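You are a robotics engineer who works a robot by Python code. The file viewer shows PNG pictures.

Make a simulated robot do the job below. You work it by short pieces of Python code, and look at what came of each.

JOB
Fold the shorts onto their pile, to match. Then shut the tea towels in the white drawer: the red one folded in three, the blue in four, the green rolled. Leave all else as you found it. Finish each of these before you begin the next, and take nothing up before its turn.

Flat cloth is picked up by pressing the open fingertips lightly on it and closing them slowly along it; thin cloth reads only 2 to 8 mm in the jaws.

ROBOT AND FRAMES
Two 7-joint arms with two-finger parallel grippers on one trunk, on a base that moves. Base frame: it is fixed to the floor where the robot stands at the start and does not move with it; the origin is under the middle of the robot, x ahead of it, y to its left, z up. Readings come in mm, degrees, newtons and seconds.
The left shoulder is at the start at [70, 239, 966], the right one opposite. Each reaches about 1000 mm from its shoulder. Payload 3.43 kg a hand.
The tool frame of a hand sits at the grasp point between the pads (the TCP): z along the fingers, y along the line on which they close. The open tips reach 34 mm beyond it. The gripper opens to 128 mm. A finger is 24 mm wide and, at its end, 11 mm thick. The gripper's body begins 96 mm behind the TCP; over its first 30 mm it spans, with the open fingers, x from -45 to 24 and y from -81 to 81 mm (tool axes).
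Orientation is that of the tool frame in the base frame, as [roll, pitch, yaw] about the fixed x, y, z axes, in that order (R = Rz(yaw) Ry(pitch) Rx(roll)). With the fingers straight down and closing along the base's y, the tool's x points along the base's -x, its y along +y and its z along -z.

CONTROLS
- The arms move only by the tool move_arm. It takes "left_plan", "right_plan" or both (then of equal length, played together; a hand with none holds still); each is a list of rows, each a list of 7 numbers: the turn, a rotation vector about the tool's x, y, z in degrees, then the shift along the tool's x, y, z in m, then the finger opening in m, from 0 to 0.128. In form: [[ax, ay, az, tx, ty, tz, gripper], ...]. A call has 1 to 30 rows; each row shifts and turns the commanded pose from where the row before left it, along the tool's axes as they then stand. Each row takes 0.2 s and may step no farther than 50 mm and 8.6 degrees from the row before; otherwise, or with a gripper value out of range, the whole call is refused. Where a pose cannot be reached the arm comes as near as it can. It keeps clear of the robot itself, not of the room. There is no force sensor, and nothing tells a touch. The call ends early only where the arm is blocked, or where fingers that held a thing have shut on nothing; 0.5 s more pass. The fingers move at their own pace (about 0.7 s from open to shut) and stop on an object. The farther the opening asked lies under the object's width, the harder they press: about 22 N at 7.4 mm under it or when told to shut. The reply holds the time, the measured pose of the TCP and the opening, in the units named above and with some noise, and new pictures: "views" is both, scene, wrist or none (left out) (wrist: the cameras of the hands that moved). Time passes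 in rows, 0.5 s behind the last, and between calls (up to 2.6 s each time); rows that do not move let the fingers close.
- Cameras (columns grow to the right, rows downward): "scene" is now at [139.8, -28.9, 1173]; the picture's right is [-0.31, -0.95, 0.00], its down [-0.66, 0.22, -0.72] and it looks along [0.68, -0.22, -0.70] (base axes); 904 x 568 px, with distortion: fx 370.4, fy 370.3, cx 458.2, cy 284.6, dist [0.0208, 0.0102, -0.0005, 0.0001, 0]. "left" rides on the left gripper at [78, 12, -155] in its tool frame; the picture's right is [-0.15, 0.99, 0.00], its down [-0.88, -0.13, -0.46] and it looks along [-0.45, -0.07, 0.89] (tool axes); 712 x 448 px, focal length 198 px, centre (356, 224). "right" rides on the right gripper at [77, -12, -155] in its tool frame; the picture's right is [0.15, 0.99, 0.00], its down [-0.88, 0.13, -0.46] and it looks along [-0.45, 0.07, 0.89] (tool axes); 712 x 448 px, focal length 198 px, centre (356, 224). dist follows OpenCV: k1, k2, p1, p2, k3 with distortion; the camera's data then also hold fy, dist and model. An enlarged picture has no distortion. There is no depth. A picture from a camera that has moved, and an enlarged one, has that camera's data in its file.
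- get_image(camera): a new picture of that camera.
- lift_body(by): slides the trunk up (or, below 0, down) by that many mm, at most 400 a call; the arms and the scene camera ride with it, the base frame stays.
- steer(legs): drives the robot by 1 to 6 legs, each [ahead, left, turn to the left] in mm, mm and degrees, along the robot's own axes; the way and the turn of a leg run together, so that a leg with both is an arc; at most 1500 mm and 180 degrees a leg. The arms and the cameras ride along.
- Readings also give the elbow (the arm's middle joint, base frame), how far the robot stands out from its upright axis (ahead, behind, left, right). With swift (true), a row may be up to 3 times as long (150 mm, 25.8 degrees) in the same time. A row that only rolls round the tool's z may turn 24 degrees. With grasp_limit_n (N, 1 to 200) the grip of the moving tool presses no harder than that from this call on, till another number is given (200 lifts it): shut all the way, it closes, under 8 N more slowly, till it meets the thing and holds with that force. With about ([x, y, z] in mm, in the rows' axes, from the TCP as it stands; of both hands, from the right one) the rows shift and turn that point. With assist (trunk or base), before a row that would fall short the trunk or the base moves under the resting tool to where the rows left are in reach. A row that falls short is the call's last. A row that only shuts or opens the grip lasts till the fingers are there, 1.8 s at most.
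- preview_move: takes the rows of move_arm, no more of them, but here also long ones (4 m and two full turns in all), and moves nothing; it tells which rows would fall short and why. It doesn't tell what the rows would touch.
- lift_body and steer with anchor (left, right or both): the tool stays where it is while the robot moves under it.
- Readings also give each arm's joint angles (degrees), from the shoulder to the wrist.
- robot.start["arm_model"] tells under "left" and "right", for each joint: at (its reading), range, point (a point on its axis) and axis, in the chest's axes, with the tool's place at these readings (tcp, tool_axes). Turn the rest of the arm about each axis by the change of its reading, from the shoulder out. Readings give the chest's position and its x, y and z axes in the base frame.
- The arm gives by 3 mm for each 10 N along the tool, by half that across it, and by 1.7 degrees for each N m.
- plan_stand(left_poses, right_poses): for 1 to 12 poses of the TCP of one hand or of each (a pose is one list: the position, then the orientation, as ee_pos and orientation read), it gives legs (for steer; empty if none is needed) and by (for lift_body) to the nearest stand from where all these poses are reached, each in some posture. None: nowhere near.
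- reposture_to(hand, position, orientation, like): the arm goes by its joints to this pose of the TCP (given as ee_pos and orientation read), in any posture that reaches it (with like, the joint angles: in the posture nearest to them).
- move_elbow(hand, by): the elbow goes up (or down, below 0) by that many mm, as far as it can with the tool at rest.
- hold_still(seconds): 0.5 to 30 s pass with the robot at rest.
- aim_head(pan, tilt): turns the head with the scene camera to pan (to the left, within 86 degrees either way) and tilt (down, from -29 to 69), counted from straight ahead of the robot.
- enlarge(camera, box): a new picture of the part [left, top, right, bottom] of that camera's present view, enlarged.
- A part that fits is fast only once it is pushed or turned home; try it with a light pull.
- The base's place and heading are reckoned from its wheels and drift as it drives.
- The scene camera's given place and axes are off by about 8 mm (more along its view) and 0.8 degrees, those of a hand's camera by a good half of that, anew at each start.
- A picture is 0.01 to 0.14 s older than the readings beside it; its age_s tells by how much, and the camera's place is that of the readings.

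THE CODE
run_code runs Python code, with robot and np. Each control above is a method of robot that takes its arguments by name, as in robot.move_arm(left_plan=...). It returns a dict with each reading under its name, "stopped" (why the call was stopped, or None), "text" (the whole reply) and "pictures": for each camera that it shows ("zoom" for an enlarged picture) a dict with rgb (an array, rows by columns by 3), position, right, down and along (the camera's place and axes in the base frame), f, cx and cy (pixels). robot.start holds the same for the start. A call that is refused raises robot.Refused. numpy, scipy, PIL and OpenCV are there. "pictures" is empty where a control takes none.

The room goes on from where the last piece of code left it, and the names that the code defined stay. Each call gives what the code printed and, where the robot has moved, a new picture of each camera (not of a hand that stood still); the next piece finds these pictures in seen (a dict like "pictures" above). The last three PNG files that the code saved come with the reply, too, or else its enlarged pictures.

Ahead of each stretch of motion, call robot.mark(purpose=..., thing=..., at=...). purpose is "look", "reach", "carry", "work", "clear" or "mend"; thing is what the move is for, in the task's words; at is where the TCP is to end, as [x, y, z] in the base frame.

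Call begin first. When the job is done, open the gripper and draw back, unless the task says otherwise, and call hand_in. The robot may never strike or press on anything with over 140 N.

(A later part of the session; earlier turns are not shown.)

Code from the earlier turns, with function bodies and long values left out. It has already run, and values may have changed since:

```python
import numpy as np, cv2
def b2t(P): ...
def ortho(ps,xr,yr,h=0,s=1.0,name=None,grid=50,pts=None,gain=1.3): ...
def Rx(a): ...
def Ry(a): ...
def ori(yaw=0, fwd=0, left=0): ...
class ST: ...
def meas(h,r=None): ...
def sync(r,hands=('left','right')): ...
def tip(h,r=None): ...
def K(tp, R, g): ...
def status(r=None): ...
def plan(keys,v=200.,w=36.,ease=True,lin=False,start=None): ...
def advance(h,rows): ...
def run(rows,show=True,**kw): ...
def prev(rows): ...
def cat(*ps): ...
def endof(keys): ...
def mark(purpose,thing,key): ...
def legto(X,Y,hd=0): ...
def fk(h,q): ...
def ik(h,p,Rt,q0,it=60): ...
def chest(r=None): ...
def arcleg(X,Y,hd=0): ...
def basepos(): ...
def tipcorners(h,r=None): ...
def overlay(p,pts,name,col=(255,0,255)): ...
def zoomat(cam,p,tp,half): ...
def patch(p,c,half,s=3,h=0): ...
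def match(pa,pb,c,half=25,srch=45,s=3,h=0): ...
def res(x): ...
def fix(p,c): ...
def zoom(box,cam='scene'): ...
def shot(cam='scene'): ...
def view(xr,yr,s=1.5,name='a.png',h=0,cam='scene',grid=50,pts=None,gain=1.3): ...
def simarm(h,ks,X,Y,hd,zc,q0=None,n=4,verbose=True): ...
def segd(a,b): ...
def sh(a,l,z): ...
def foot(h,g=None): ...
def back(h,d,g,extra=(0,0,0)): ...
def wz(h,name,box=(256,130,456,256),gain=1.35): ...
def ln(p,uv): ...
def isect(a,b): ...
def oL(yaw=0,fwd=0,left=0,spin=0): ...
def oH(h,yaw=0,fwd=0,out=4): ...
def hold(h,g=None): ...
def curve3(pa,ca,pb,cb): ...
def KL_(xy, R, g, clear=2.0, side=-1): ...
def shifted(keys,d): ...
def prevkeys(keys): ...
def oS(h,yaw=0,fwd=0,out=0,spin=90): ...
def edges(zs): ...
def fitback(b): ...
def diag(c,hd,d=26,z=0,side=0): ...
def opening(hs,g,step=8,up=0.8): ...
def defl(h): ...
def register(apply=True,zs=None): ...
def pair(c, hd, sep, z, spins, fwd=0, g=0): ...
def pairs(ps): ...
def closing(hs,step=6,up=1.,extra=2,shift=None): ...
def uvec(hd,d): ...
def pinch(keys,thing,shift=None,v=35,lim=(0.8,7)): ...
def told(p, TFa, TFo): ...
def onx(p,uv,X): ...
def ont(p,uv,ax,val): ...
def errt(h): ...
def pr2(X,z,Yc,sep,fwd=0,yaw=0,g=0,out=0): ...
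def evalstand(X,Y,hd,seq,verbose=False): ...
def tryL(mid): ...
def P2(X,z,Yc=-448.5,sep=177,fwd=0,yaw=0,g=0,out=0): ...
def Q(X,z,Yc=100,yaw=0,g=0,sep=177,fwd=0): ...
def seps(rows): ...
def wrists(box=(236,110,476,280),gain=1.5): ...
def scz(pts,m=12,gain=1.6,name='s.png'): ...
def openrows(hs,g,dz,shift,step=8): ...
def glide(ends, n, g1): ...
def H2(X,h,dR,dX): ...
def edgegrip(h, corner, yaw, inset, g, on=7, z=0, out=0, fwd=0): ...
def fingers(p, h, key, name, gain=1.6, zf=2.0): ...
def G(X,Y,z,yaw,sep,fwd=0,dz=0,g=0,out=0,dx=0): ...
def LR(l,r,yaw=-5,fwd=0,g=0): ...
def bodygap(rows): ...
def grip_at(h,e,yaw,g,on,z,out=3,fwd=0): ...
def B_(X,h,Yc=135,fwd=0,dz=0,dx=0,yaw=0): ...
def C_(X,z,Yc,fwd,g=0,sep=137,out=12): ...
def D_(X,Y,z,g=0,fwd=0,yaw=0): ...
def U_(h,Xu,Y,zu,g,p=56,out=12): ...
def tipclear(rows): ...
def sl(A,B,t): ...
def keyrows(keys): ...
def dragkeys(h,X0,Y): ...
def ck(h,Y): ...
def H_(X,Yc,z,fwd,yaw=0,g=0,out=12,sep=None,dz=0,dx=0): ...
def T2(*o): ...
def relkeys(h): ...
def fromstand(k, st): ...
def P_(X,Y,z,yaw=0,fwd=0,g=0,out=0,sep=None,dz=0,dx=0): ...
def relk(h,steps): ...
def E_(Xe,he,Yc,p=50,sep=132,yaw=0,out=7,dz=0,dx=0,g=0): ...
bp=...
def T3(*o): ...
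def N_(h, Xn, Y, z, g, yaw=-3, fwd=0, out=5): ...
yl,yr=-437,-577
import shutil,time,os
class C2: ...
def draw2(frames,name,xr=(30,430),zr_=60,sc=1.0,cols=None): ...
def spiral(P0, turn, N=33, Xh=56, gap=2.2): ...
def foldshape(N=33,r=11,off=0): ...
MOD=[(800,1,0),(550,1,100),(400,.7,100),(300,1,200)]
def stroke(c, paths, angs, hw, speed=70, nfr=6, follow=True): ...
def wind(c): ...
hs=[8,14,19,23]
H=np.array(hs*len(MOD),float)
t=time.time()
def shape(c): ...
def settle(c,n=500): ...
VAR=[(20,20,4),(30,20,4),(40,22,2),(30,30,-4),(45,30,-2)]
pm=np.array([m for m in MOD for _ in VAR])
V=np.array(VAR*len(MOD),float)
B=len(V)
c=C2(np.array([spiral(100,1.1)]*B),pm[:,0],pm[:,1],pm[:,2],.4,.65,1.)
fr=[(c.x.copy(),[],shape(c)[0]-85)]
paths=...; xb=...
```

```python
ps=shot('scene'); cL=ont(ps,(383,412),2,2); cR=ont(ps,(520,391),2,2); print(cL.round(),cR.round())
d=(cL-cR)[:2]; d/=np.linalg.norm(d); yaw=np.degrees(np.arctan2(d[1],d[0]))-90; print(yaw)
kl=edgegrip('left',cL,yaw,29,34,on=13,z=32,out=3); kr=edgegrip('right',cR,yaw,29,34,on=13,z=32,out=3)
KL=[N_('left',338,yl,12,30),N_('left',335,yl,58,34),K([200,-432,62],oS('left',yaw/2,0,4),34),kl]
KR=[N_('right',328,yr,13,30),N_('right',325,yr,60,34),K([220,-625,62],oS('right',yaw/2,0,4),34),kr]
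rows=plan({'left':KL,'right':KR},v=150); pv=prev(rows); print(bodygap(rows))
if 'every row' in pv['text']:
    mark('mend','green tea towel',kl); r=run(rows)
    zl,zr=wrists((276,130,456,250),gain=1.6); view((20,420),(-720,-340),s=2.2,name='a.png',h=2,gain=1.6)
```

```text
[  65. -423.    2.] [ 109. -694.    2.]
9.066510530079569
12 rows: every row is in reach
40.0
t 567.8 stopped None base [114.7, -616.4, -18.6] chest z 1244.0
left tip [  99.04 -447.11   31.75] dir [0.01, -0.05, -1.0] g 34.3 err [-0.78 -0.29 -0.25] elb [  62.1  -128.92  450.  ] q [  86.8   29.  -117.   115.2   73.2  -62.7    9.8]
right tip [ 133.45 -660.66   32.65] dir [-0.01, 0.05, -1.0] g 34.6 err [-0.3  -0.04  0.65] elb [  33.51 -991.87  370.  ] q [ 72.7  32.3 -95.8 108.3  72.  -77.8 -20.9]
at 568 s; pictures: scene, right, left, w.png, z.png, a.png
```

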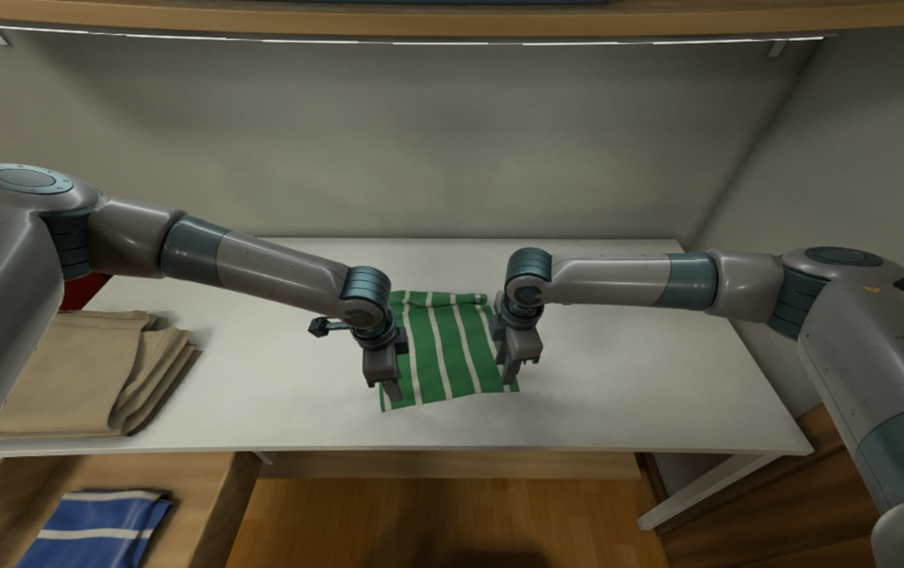

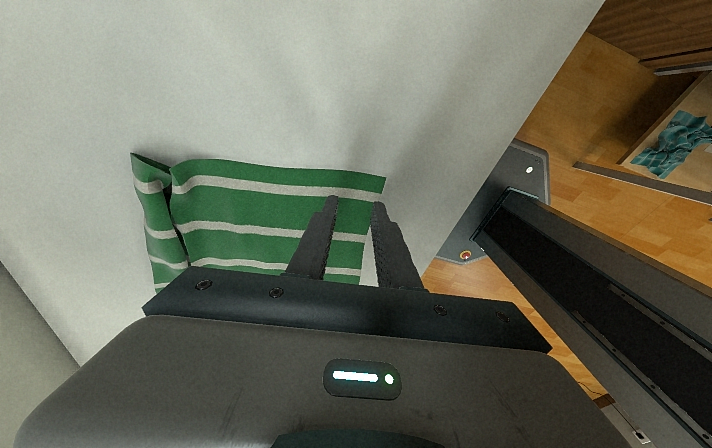

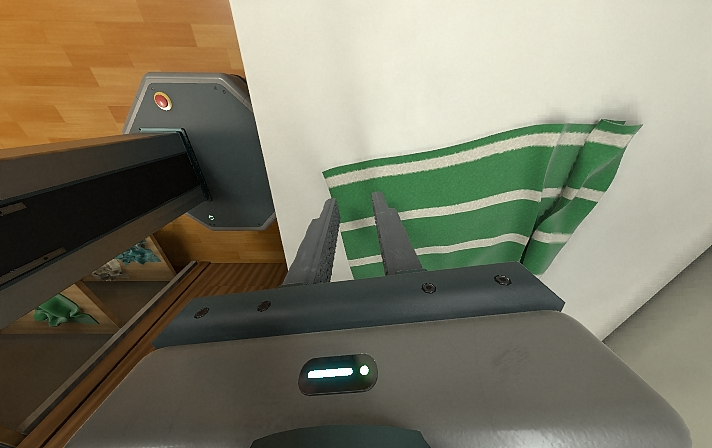

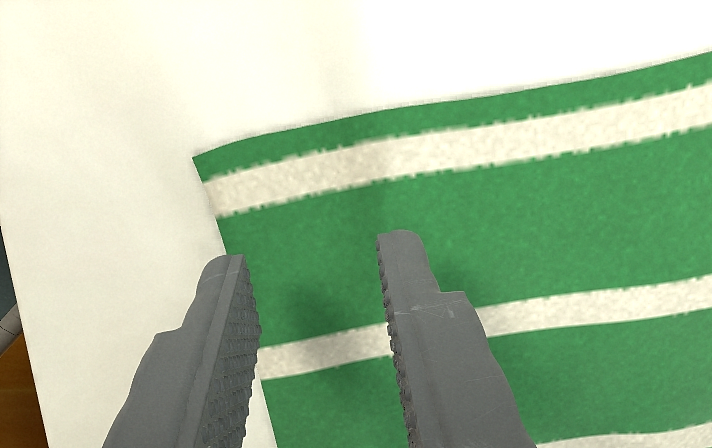

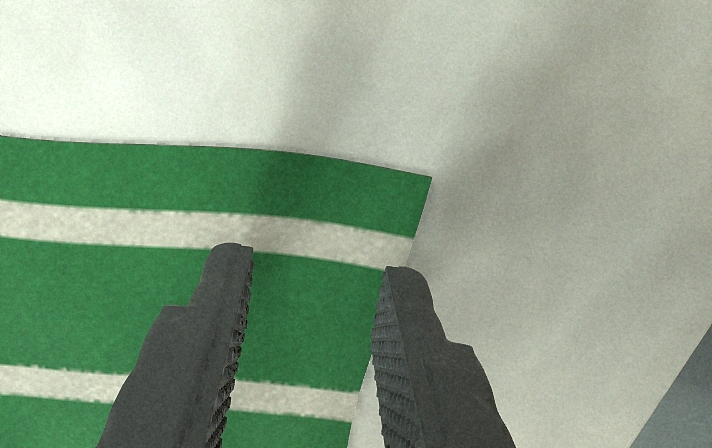

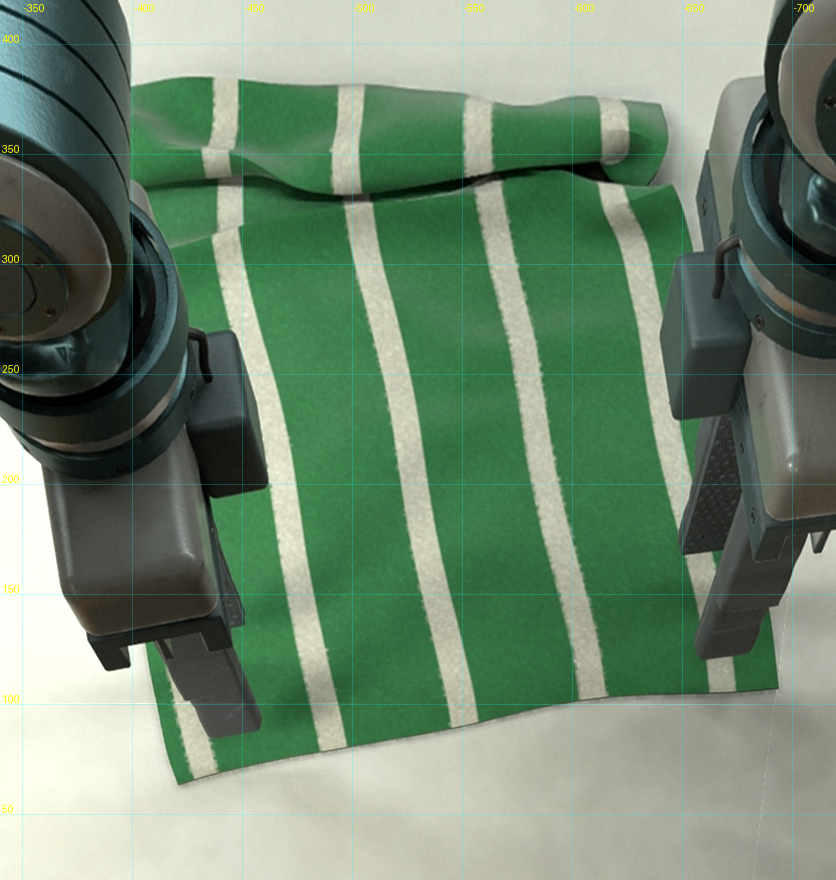

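```python
cL=ont(zl,(192,157),2,2); eL=ont(zl,(262,378),2,2); cR=ont(zr,(432,177),2,2); eR=ont(zr,(358,394),2,2)
yL=np.degrees(np.arctan2(*(cL-eL)[1::-1]))-90; yR=np.degrees(np.arctan2(*(eR-cR)[1::-1]))-90
print(cL.round(),eL.round(),yL,cR.round(),eR.round(),yR,np.linalg.norm(cL-cR))
kl=edgegrip('left',cL,yL,29,35,on=13,z=0.2,out=2); kr=edgegrip('right',cR,yR,29,35,on=13,z=0.2,out=2)
up=lambda k,dz:(k[0]+[0,0,dz],k[1],k[2])
mark('reach','green tea towel',kl); r=run(plan({'left':[up(kl,12),kl],'right':[up(kr,12),kr]},v=80),show=False); print(errt('left').round(1),errt('right').round(1))
kl2=edgegrip('left',cL,yL,29,0,on=13+17.5+8,z=0.2,out=2); kr2=edgegrip('right',cR,yR,29,0,on=13+17.5+8,z=0.2,out=2)
r=run(glide({'left':kl2,'right':kr2},8,0.))
zl,zr=wrists((296,150,416,240),gain=1.7)
```

```text
[  63. -422.    2.] [  81. -498.    2.] 13.069511967299704 [ 105. -694.    2.] [ 102. -615.    2.] 2.860059017204293 274.8684251525359
[-1.2 -1.   3.2] [-0.3 -0.2  3.8]
t 576.9 stopped None base [114.7, -616.4, -18.6] chest z 1244.8
left tip [ 105.46 -442.92    3.42] dir [0.01, -0.03, -1.0] g 2.8 err [-2.08 -0.83  3.22] elb [  63.67 -136.82  433.  ] q [  84.3   27.9 -118.1  111.2   72.2  -61.7   12.1]
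right tip [ 141.03 -662.53    4.02] dir [-0.0, 0.03, -1.0] g 2.8 err [-1.32  0.6   3.82] elb [  31.62 -983.01  353.  ] q [ 70.   30.9 -96.2 104.4  69.4 -77.  -16.6]
at 577 s; pictures: scene, right, left, w.png, z.png
```

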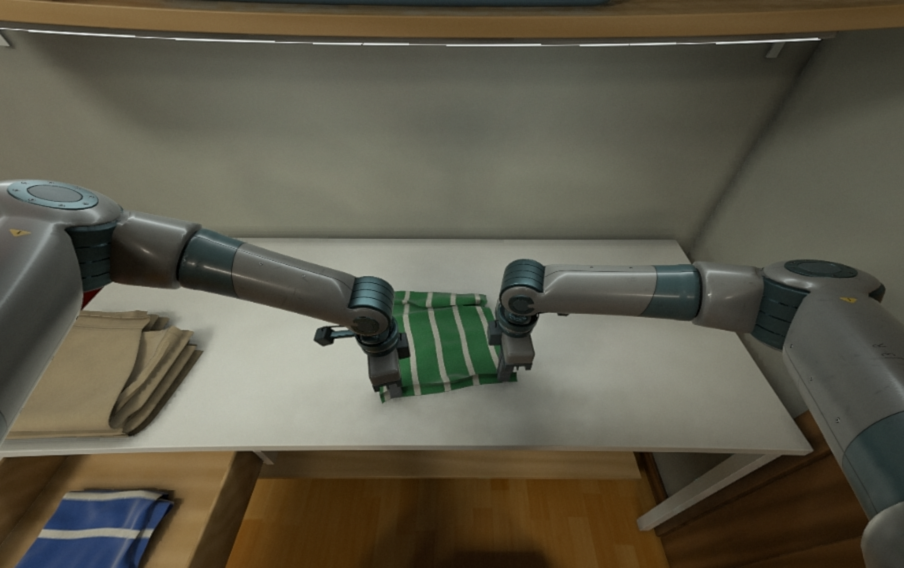

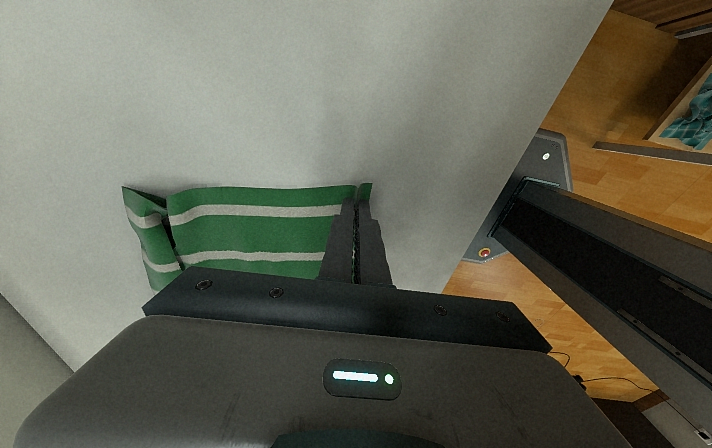

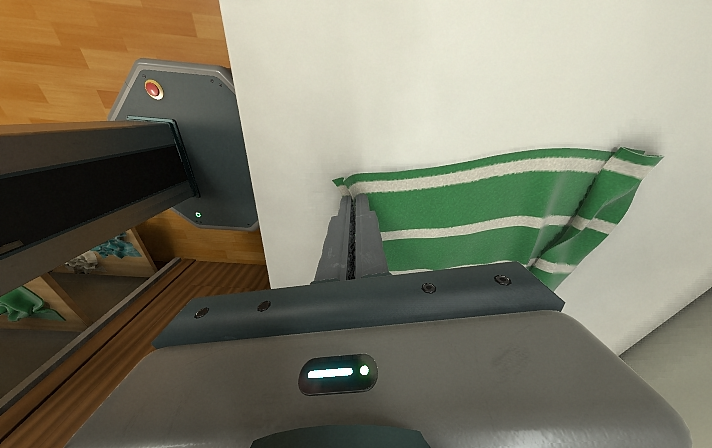

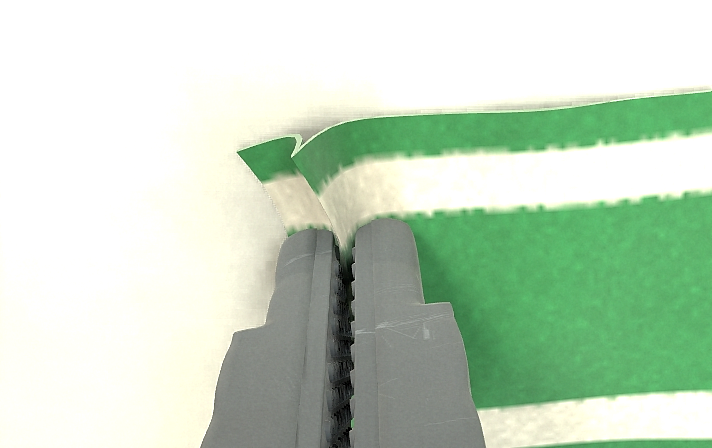

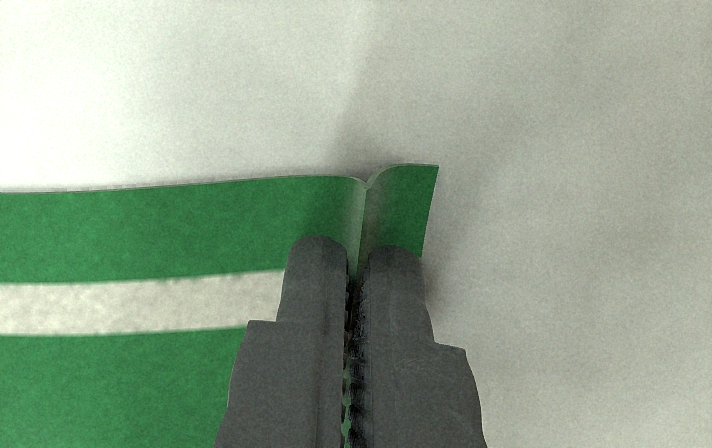

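```python
SG=218; YG=-548
ks=[P_(122,-552,20,9,0,out=2),P_(85,-550,190,4,0,out=2),P_(20,YG,335,1,0,out=2),P_(-28,YG,382,0,0,out=2)]
pk=pairs(ks); rows=plan(pk,v=170); pv=prev(rows); print(seps(rows))
for h in('left','right'): simarm(h,pk[h],*bp[0],bp[1],1246)
if 'every row' in pv['text']:
    mark('mend','green tea towel',pk['left'][-1]); r=run(rows)
    zl,zr=wrists((276,90,456,220),gain=1.6); zs=scz([[-40,-390,-30],[-40,-710,-30],[0,-710,200],[0,-390,200]],m=6,gain=2.2)
```

```text
14 rows: every row is in reach
(np.float64(217.4), np.float64(219.7))
left tip [ 105. -444.   20.] err 0 q [  86.   28. -118.  111.   74.  -62.    8.] elb [  64. -137.  445.] wr [ 103. -435.  290.]
left tip [  77. -441.  190.] err 0 q [ 102.   32. -110.  124.   91.  -71.    4.] elb [  46. -110.  559.] wr [  77. -432.  460.]
left tip [  18. -439.  335.] err 0 q [ 117.   34. -100.  131.  110.  -78.    4.] elb [  7. -95. 652.] wr [  18. -430.  605.]
left tip [ -28. -439.  382.] err 0 q [123.  35. -95. 135. 119. -79.   7.] elb [-14. -94. 688.] wr [ -28. -430.  652.]
right tip [ 139. -660.   20.] err 0 q [ 71.  31. -96. 105.  71. -77. -23.] elb [  33. -981.  364.] wr [ 141. -669.  290.]
right tip [  93. -659.  190.] err 0 q [ 84.  34. -88. 121.  86. -89.  -7.] elb [   41. -1002.   455.] wr [  93. -668.  460.]
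right tip [  22. -657.  335.] err 0 q [ 98.  34. -78. 130. 106. -96.   7.] elb [   39. -1000.   550.] wr [  22. -666.  605.]
right tip [ -28. -657.  382.] err 0 q [104.  33. -74. 135. 115. -96.  15.] elb [  32. -994.  593.] wr [ -28. -666.  652.]
t 580.3 stopped None base [114.7, -616.4, -18.6] chest z 1245.4
left tip [ -28.67 -439.89  381.22] dir [0.0, -0.03, -1.0] g 2.8 err [-0.97 -0.62 -0.78] elb [-13.44 -94.98 690.  ] q [123.3  34.6 -94.5 136.2 119.2 -79.    8.5]
right tip [ -28.18 -657.68  381.72] dir [-0.0, 0.04, -1.0] g 2.8 err [-0.35 -0.67 -0.28] elb [  34.45 -994.71  597.  ] q [105.3  32.5 -73.7 135.7 116.1 -95.2  16.4]
at 583 s; pictures: scene, right, left, w.png, z.png, s.png
```

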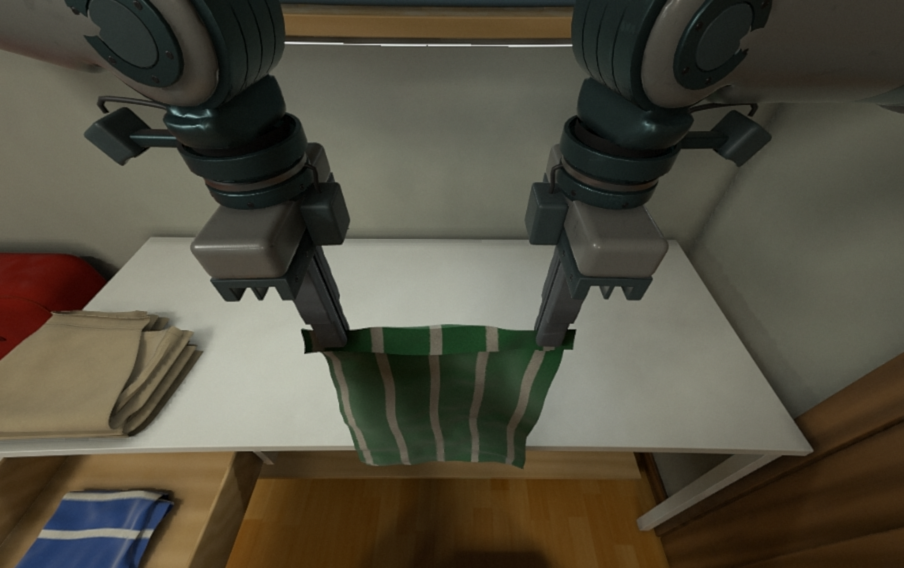

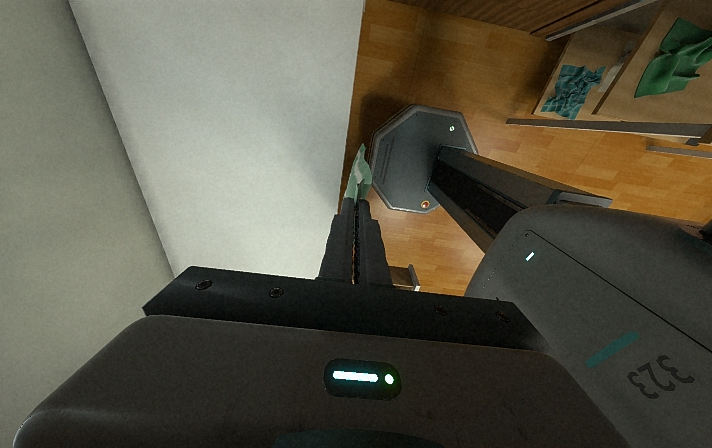

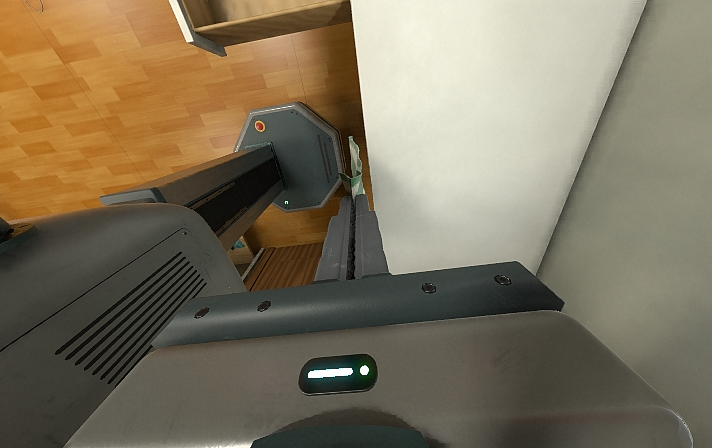

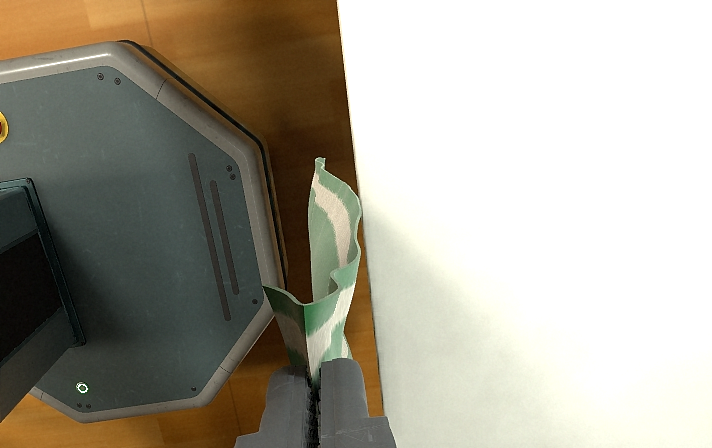

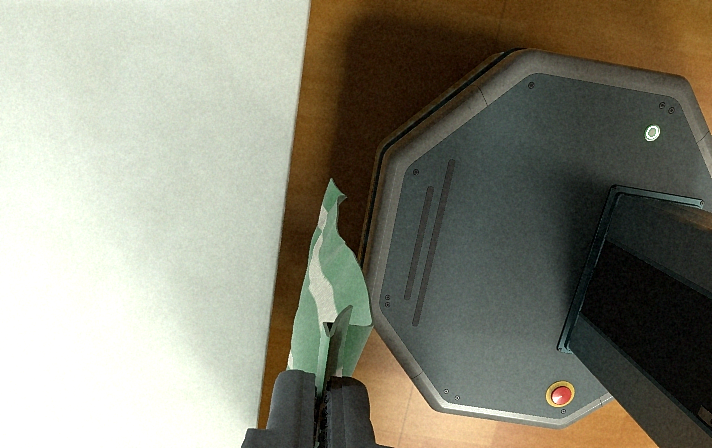

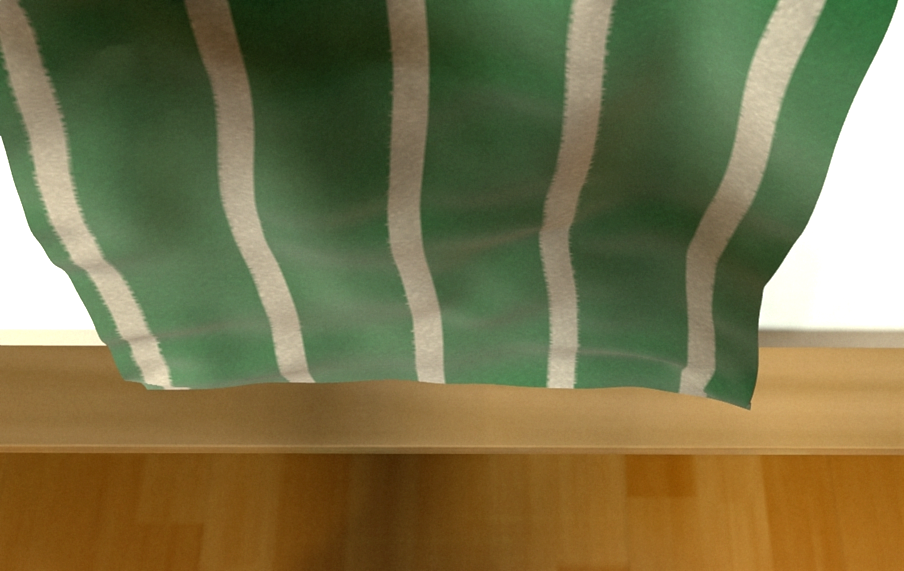

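```python
lay=pairs([P_(-20,YG,315,0,1,out=2),P_(130,YG,205,0,11,out=2),P_(290,YG,100,0,24,out=2),P_(400,YG,46,0,34,out=2)])
rows=plan(lay,v=160); pv=prev(rows)
if 'every row' in pv['text']:
    mark('carry','green tea towel',lay['left'][-1]); r=run(rows)
    zl,zr=wrists((286,140,436,235),gain=1.6); view((-30,470),(-730,-370),s=1.8,name='a.png',h=2,gain=1.6)
```

```text
19 rows: every row is in reach
t 588.7 stopped None base [114.7, -616.4, -18.6] chest z 1243.7
left tip [ 398.95 -439.39   46.69] dir [0.56, -0.03, -0.83] g 2.8 err [-1.15 -0.26  0.73] elb [  81.95 -182.38  437.  ] q [  85.1   21.4 -116.6   83.    49.1  -50.2   -4.2]
right tip [ 399.88 -658.03   47.42] dir [0.56, 0.03, -0.83] g 2.8 err [-0.42 -0.91  1.43] elb [  59.83 -934.66  370.  ] q [ 73.9  23.9 -97.1  82.5  43.3 -59.5 -16.3]
at 589 s; pictures: scene, right, left, w.png, z.png, a.png
```

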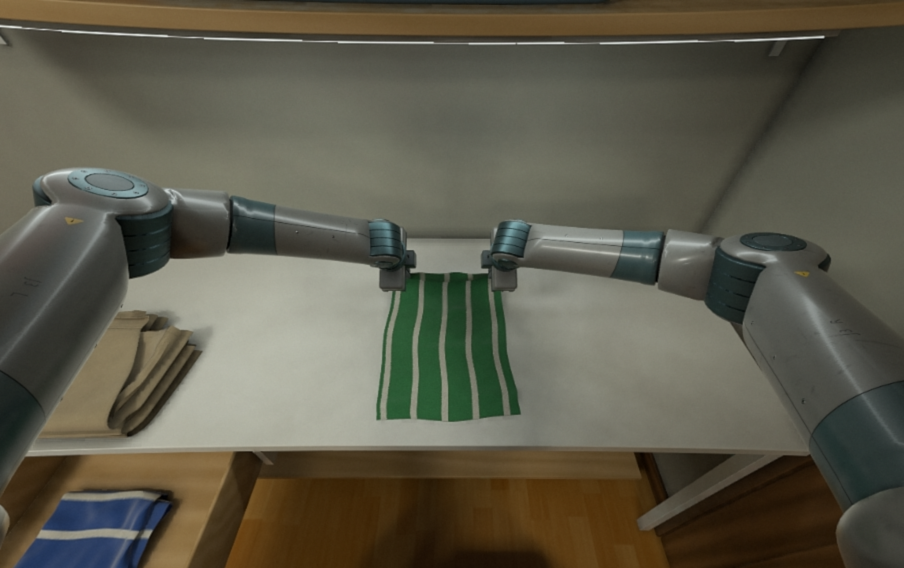

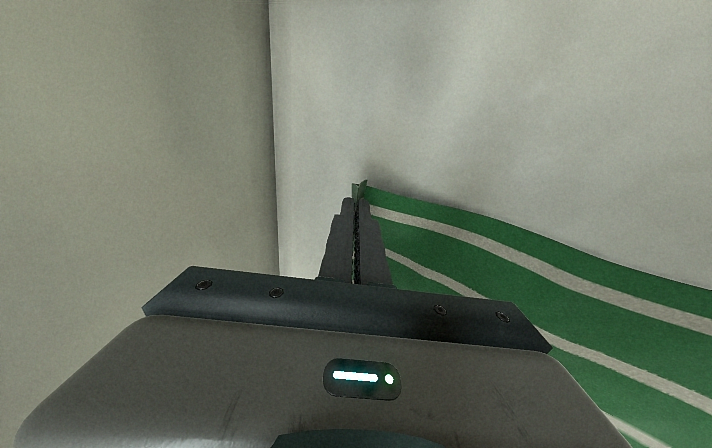

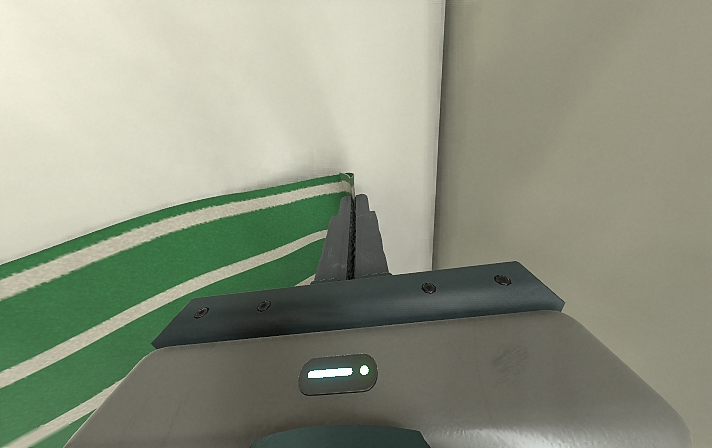

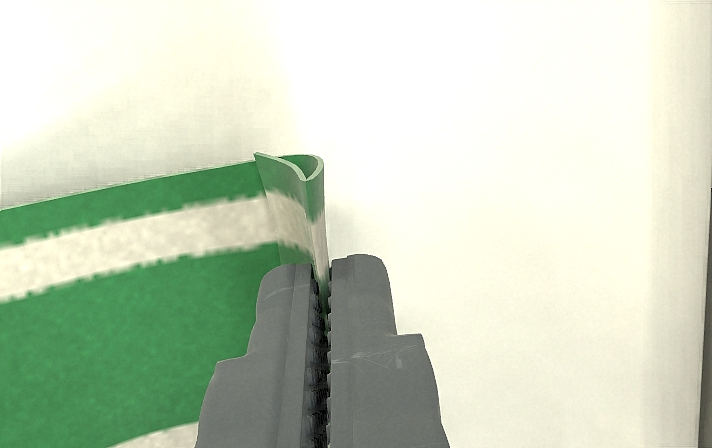

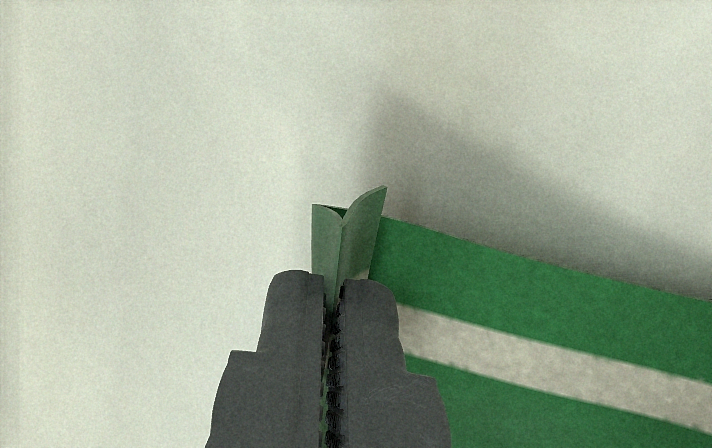

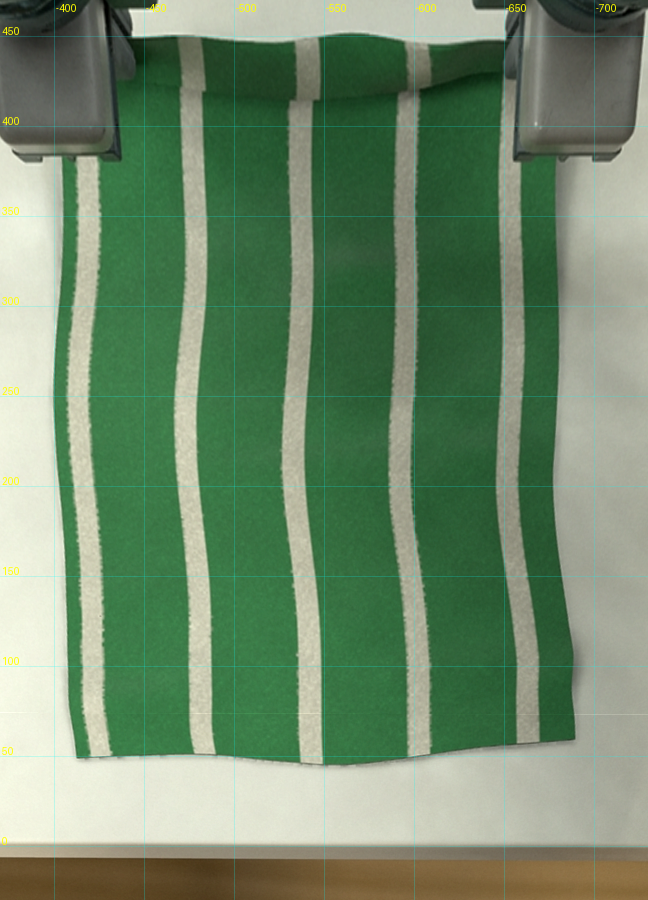

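```python
ks=pairs([P_(393,YG+1,36,0,46,out=2),P_(382,YG+3,25,.5,56,out=2),P_(372,YG+4,18,1,58,out=2),P_(358,YG+5,15.5,1,58,out=2)])
rows=plan(ks,v=45); mark('work','green tea towel',ks['left'][-1]); r=run(rows)
zl,zr=wrists((296,145,416,220),gain=1.6); zs=scz([[320,-400,0],[320,-690,0],[410,-690,40],[410,-400,40]],m=4,gain=1.9)
```

```text
t 591.2 stopped None base [114.7, -616.4, -18.6] chest z 1244.1
left tip [ 355.77 -434.41   16.14] dir [0.85, -0.02, -0.53] g 2.8 err [-0.56 -0.34  0.49] elb [  48.78 -155.46  344.  ] q [  71.2   25.3 -116.2   95.6    0.4  -66.8   23.8]
right tip [ 359.87 -653.18   16.14] dir [0.85, 0.05, -0.53] g 2.8 err [-0.49 -1.11  0.49] elb [  12.05 -958.95  286.1 ] q [ 60.2  27.4 -98.9  94.3  -3.1 -63.9   8.5]
at 591 s; pictures: scene, right, left, w.png, z.png, s.png
```

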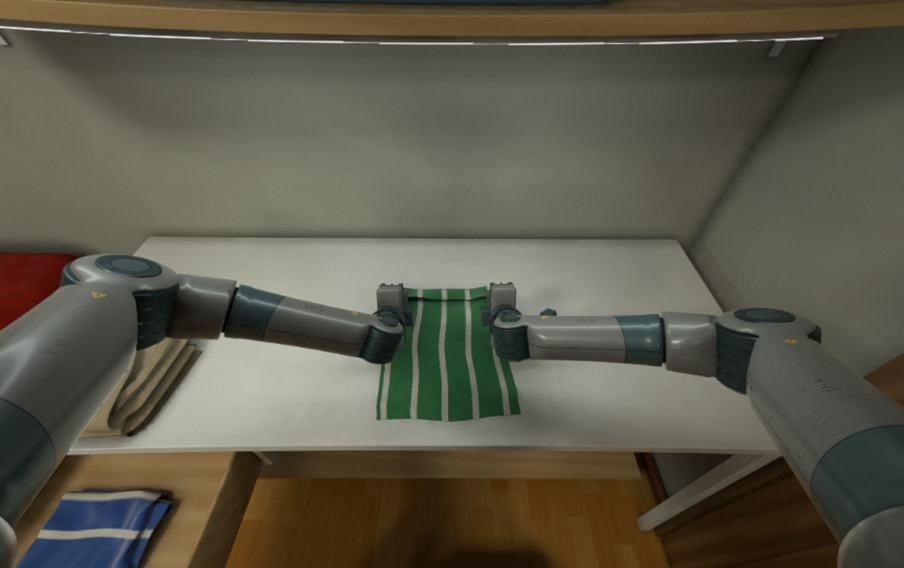

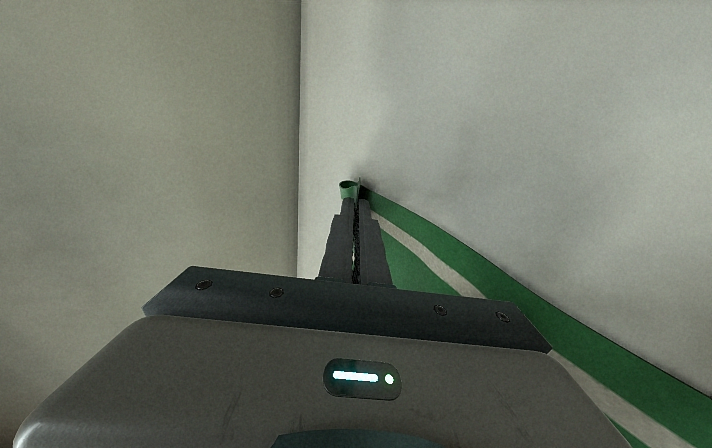

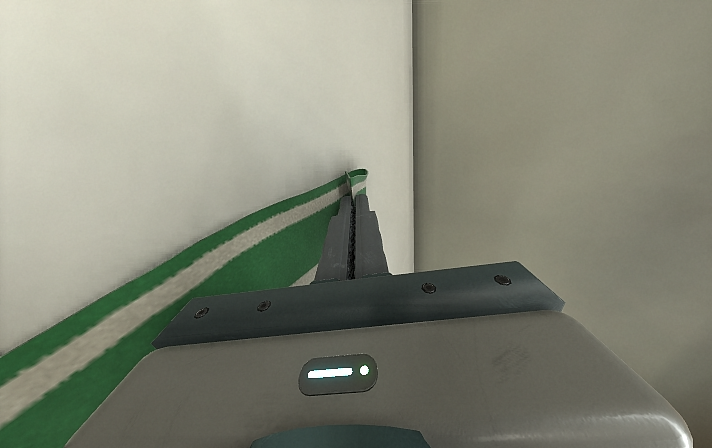

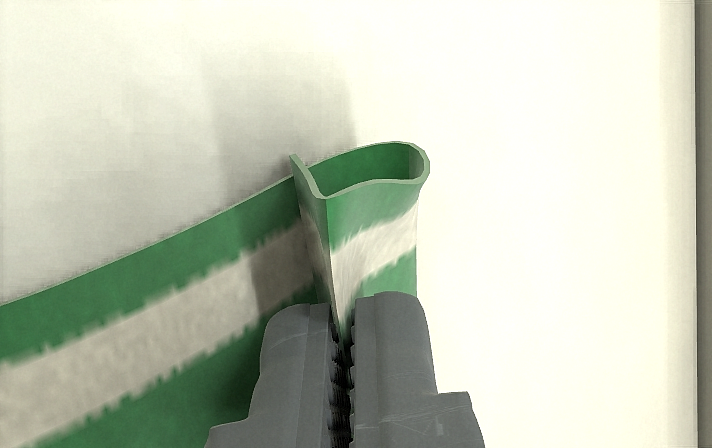

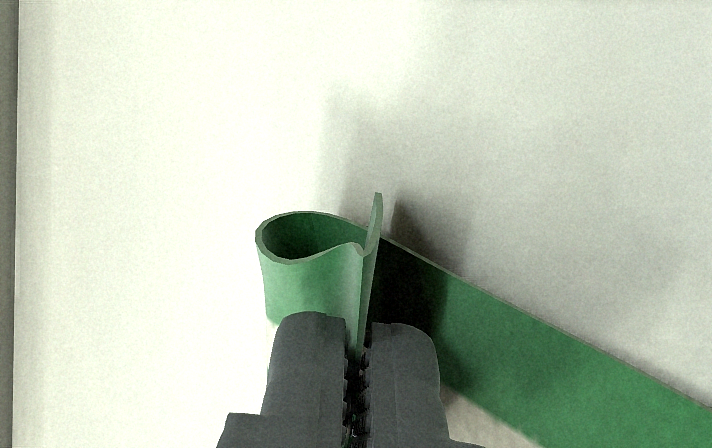

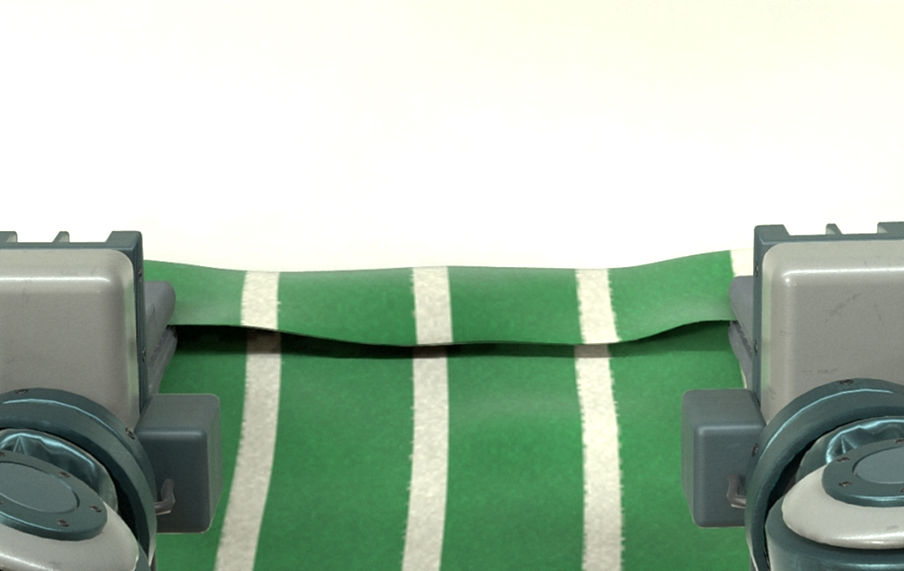

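```python
ks=pairs([P_(353.5,YG+5,14,1,58,out=2)])
r=run(glide({h:ks[h][-1] for h in ks},2,0.),show=False)
steps=[(13,0,0),(13,-3,0),(13,-7,0),(13,-12,0),(13,-18,1),(13,-23,5),(13,-25,15),(13,-23,28)]
kk={h:relk(h,steps) for h in('left','right')}
mark('clear','green tea towel',kk['left'][-1]); r=run(keyrows(kk))
zl,zr=wrists((296,135,416,210),gain=1.6); zs=scz([[320,-400,0],[320,-690,0],[410,-690,40],[410,-400,40]],m=4,gain=1.9)
```

```text
t 594.4 stopped None base [114.7, -616.4, -18.6] chest z 1245.1
left tip [ 331.04 -434.28   47.39] dir [0.85, -0.02, -0.53] g 12.6 err [-1.15 -0.08 -0.22] elb [  47.85 -139.97  359.  ] q [  73.1   27.5 -115.7  103.5    1.7  -72.    22.6]
right tip [ 335.46 -652.74   48.19] dir [0.85, 0.05, -0.53] g 12.9 err [-0.68 -0.65  0.58] elb [  11.71 -973.81  299.  ] q [ 61.7  29.6 -98.7 102.4  -1.6 -69.6   7.4]
at 594 s; pictures: scene, right, left, w.png, z.png, s.png
```

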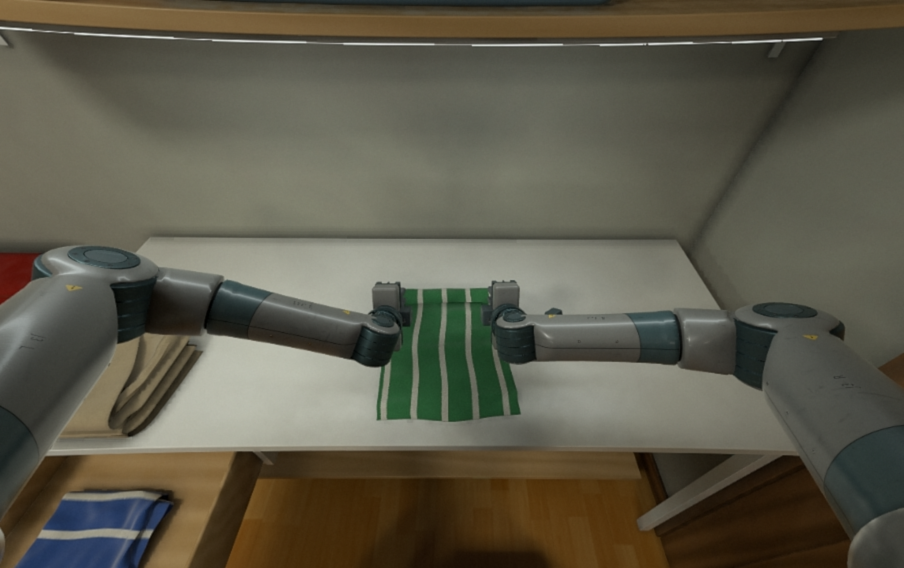

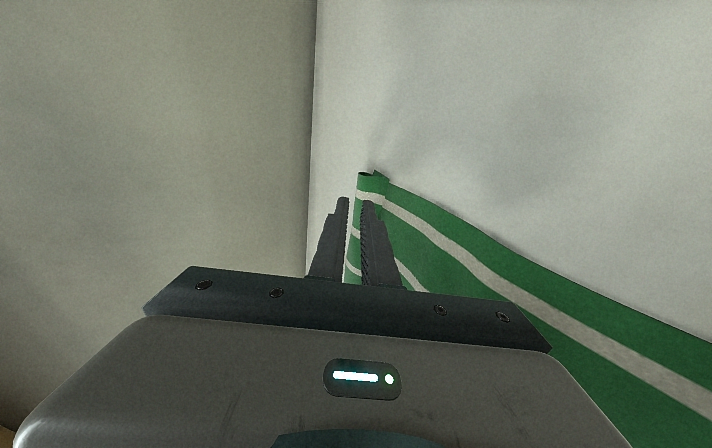

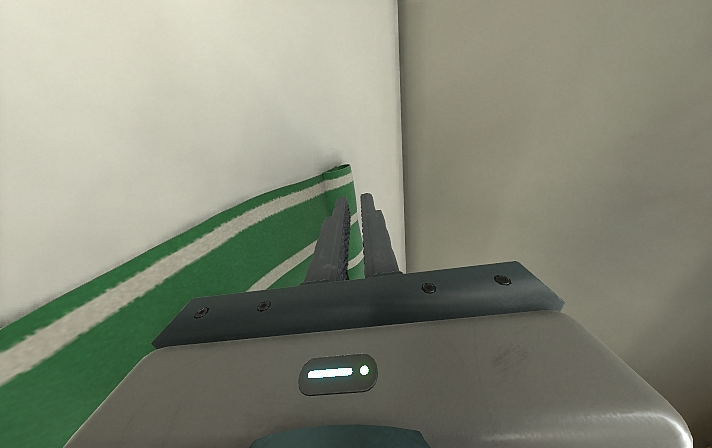

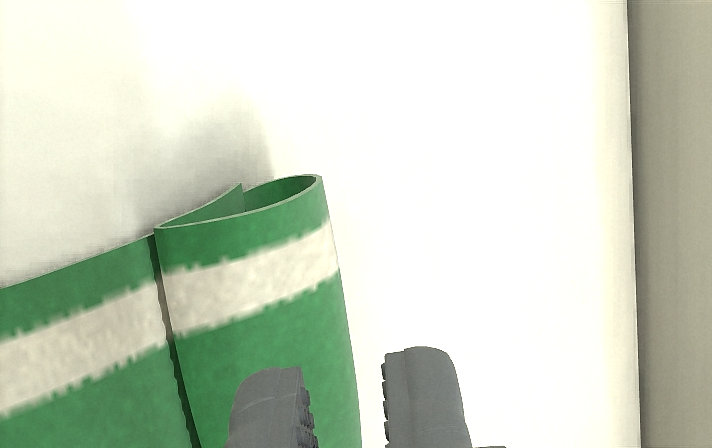

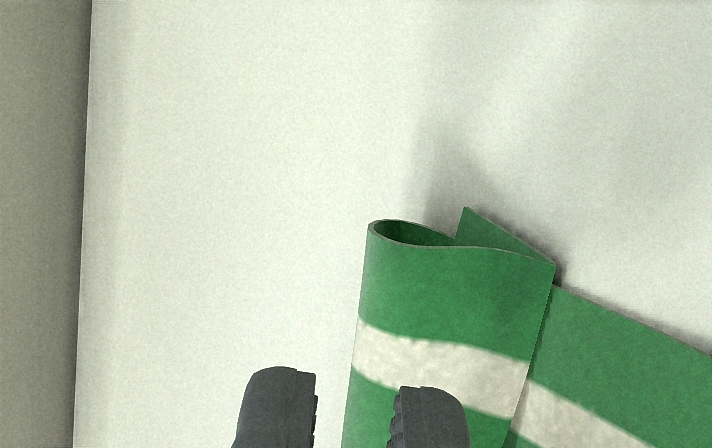

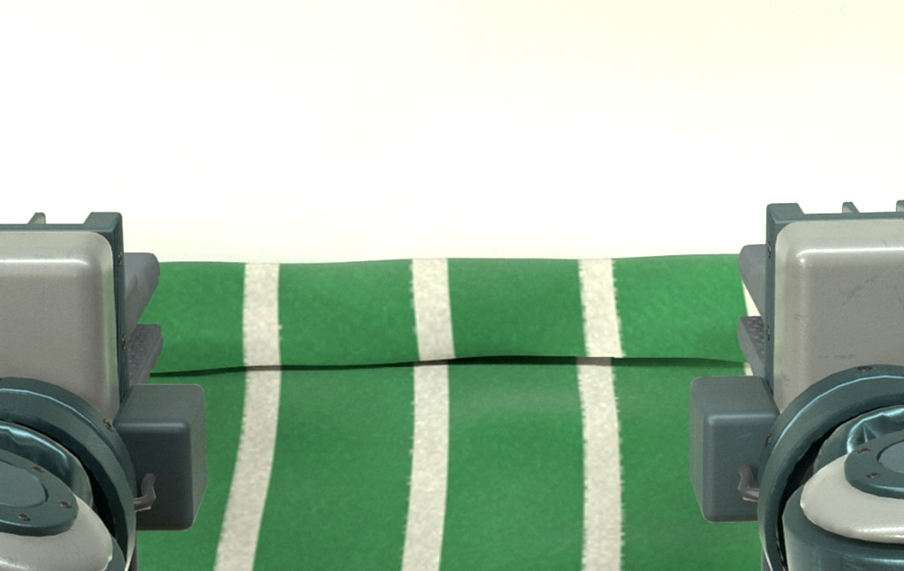

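```python
print('L back',ont(zl,(321,179),2,8).round(),'front',ont(zl,(154,229),2,4).round(),'hem',ont(zl,(241,183),2,3).round())
print('R back',ont(zr,(370,226),2,9).round(),'front',ont(zr,(555,264),2,4).round(),'hem',ont(zr,(465,207),2,3).round())
for u,v1,v2 in((262,263,366),(432,259,359),(598,259,357)): print(ont(zs,(u,v1),2,12).round(),ont(zs,(u,v2),2,5).round())
print('loop top',[ont(zr,uv,1,-683).round().tolist() for uv in((368,230),(385,243),(420,247),(480,248),(555,264),(400,221))])
print('loop top L',[ont(zl,uv,1,-405).round().tolist() for uv in((321,179),(305,195),(260,211),(200,222),(154,229))])
def core0(N=33,Xh=50):
    L=403/(N-1); a=np.radians([0]*25+[45,135,190,197,185,357,360]); return np.vstack([[Xh,.75],np.array([Xh,.75])+np.cumsum(L*np.c_[np.cos(a),np.sin(a)],0)])
x=core0(); print(x[-9:].round())
```

```text
L back [ 391. -408.    8.] front [ 341. -405.    4.] hem [ 370. -404.    3.]
R back [ 394. -671.    9.] front [ 340. -681.    4.] hem [ 370. -682.    3.]
[ 382. -475.   12.] [ 340. -477.    5.]
[ 384. -535.   12.] [ 343. -536.    5.]
[ 384. -595.   12.] [ 344. -594.    5.]
loop top [[353.0, -683.0, 37.0], [346.0, -683.0, 38.0], [344.0, -683.0, 32.0], [343.0, -683.0, 20.0], [334.0, -683.0, 10.0], [358.0, -683.0, 27.0]]
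loop top L [[378.0, -405.0, 17.0], [366.0, -405.0, 22.0], [355.0, -405.0, 19.0], [347.0, -405.0, 10.0], [342.0, -405.0, 3.0]]
[[352.   1.]
 [365.   1.]
 [374.  10.]
 [365.  19.]
 [352.  16.]
 [340.  13.]
 [328.  12.]
 [340.  11.]
 [353.  11.]]
at 594 s; pictures: none, as the robot has not moved
```

```python
def core0(N=33,Xh=50):
    L=403/(N-1); a=np.radians([0]*25+[75,172,205,197,186,356,360]); return np.vstack([[Xh,.75],np.array([Xh,.75])+np.cumsum(L*np.c_[np.cos(a),np.sin(a)],0)])
print(core0()[-8:].round(1))
MOD=[(700,1,0),(500,1,70),(350,1,150)]
# way points relative to the back of the roll: (forward, height)
VAR=[[(20,18),(45,24),(90,14)],[(25,22),(50,28),(95,16)],[(30,20),(55,26),(100,16)],[(18,12),(40,20),(90,12)],[(25,15),(50,24),(100,20)],[(35,26),(60,30),(100,20)]]
pm=np.array([m for m in MOD for _ in VAR]); V=np.array(VAR*len(MOD),float); B=len(V)
c=C2(np.array([core0()]*B),pm[:,0],pm[:,1],pm[:,2],.4,.65,1.); settle(c,1200)
xb,xf,top=shape(c); x0=xb+11; fr=[(c.x.copy(),[],xb-100)]
paths=np.stack([np.c_[x0+8,np.full(B,1.5)],np.c_[x0,np.full(B,1.5)]]+[np.c_[x0-V[:,i,0],V[:,i,1]] for i in range(3)]+[np.c_[x0-V[:,2,0]-25,V[:,2,1]]],1)
f2=stroke(c,paths,np.zeros(B),np.full(B,11.),nfr=7); settle(c)
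fr+=[(a,b,xb-100) for a,b,_ in f2[:6]]+[(c.x.copy(),[],xb-100)]
print(wind(c),c.x[:,0,0].round(),(xb-shape(c)[0]).round())
draw2(fr,'a.png',xr=(0,110),zr_=42,sc=1.15)
```

```text
[[364.8   0.8]
 [368.1  12.9]
 [355.6  14.7]
 [344.2   9.3]
 [332.2   5.7]
 [319.7   4.3]
 [332.2   3.5]
 [344.8   3.5]]
[380. 365. 375. 381. 371. 365. 360. 360. 361. 360. 361. 360. 362. 360. 360. 361. 361. 360.] [50. 50. 50. 50. 50. 50. 50. 50. 48. 47. 47. 49. 50. 50. 47. 46. 45. 49.] [25. 13. 20. 26. 24. 13. 29. 19. 31. 32. 31. 22. 30. 15. 33. 35. 27. 12.]
at 594 s; pictures: a.png
```

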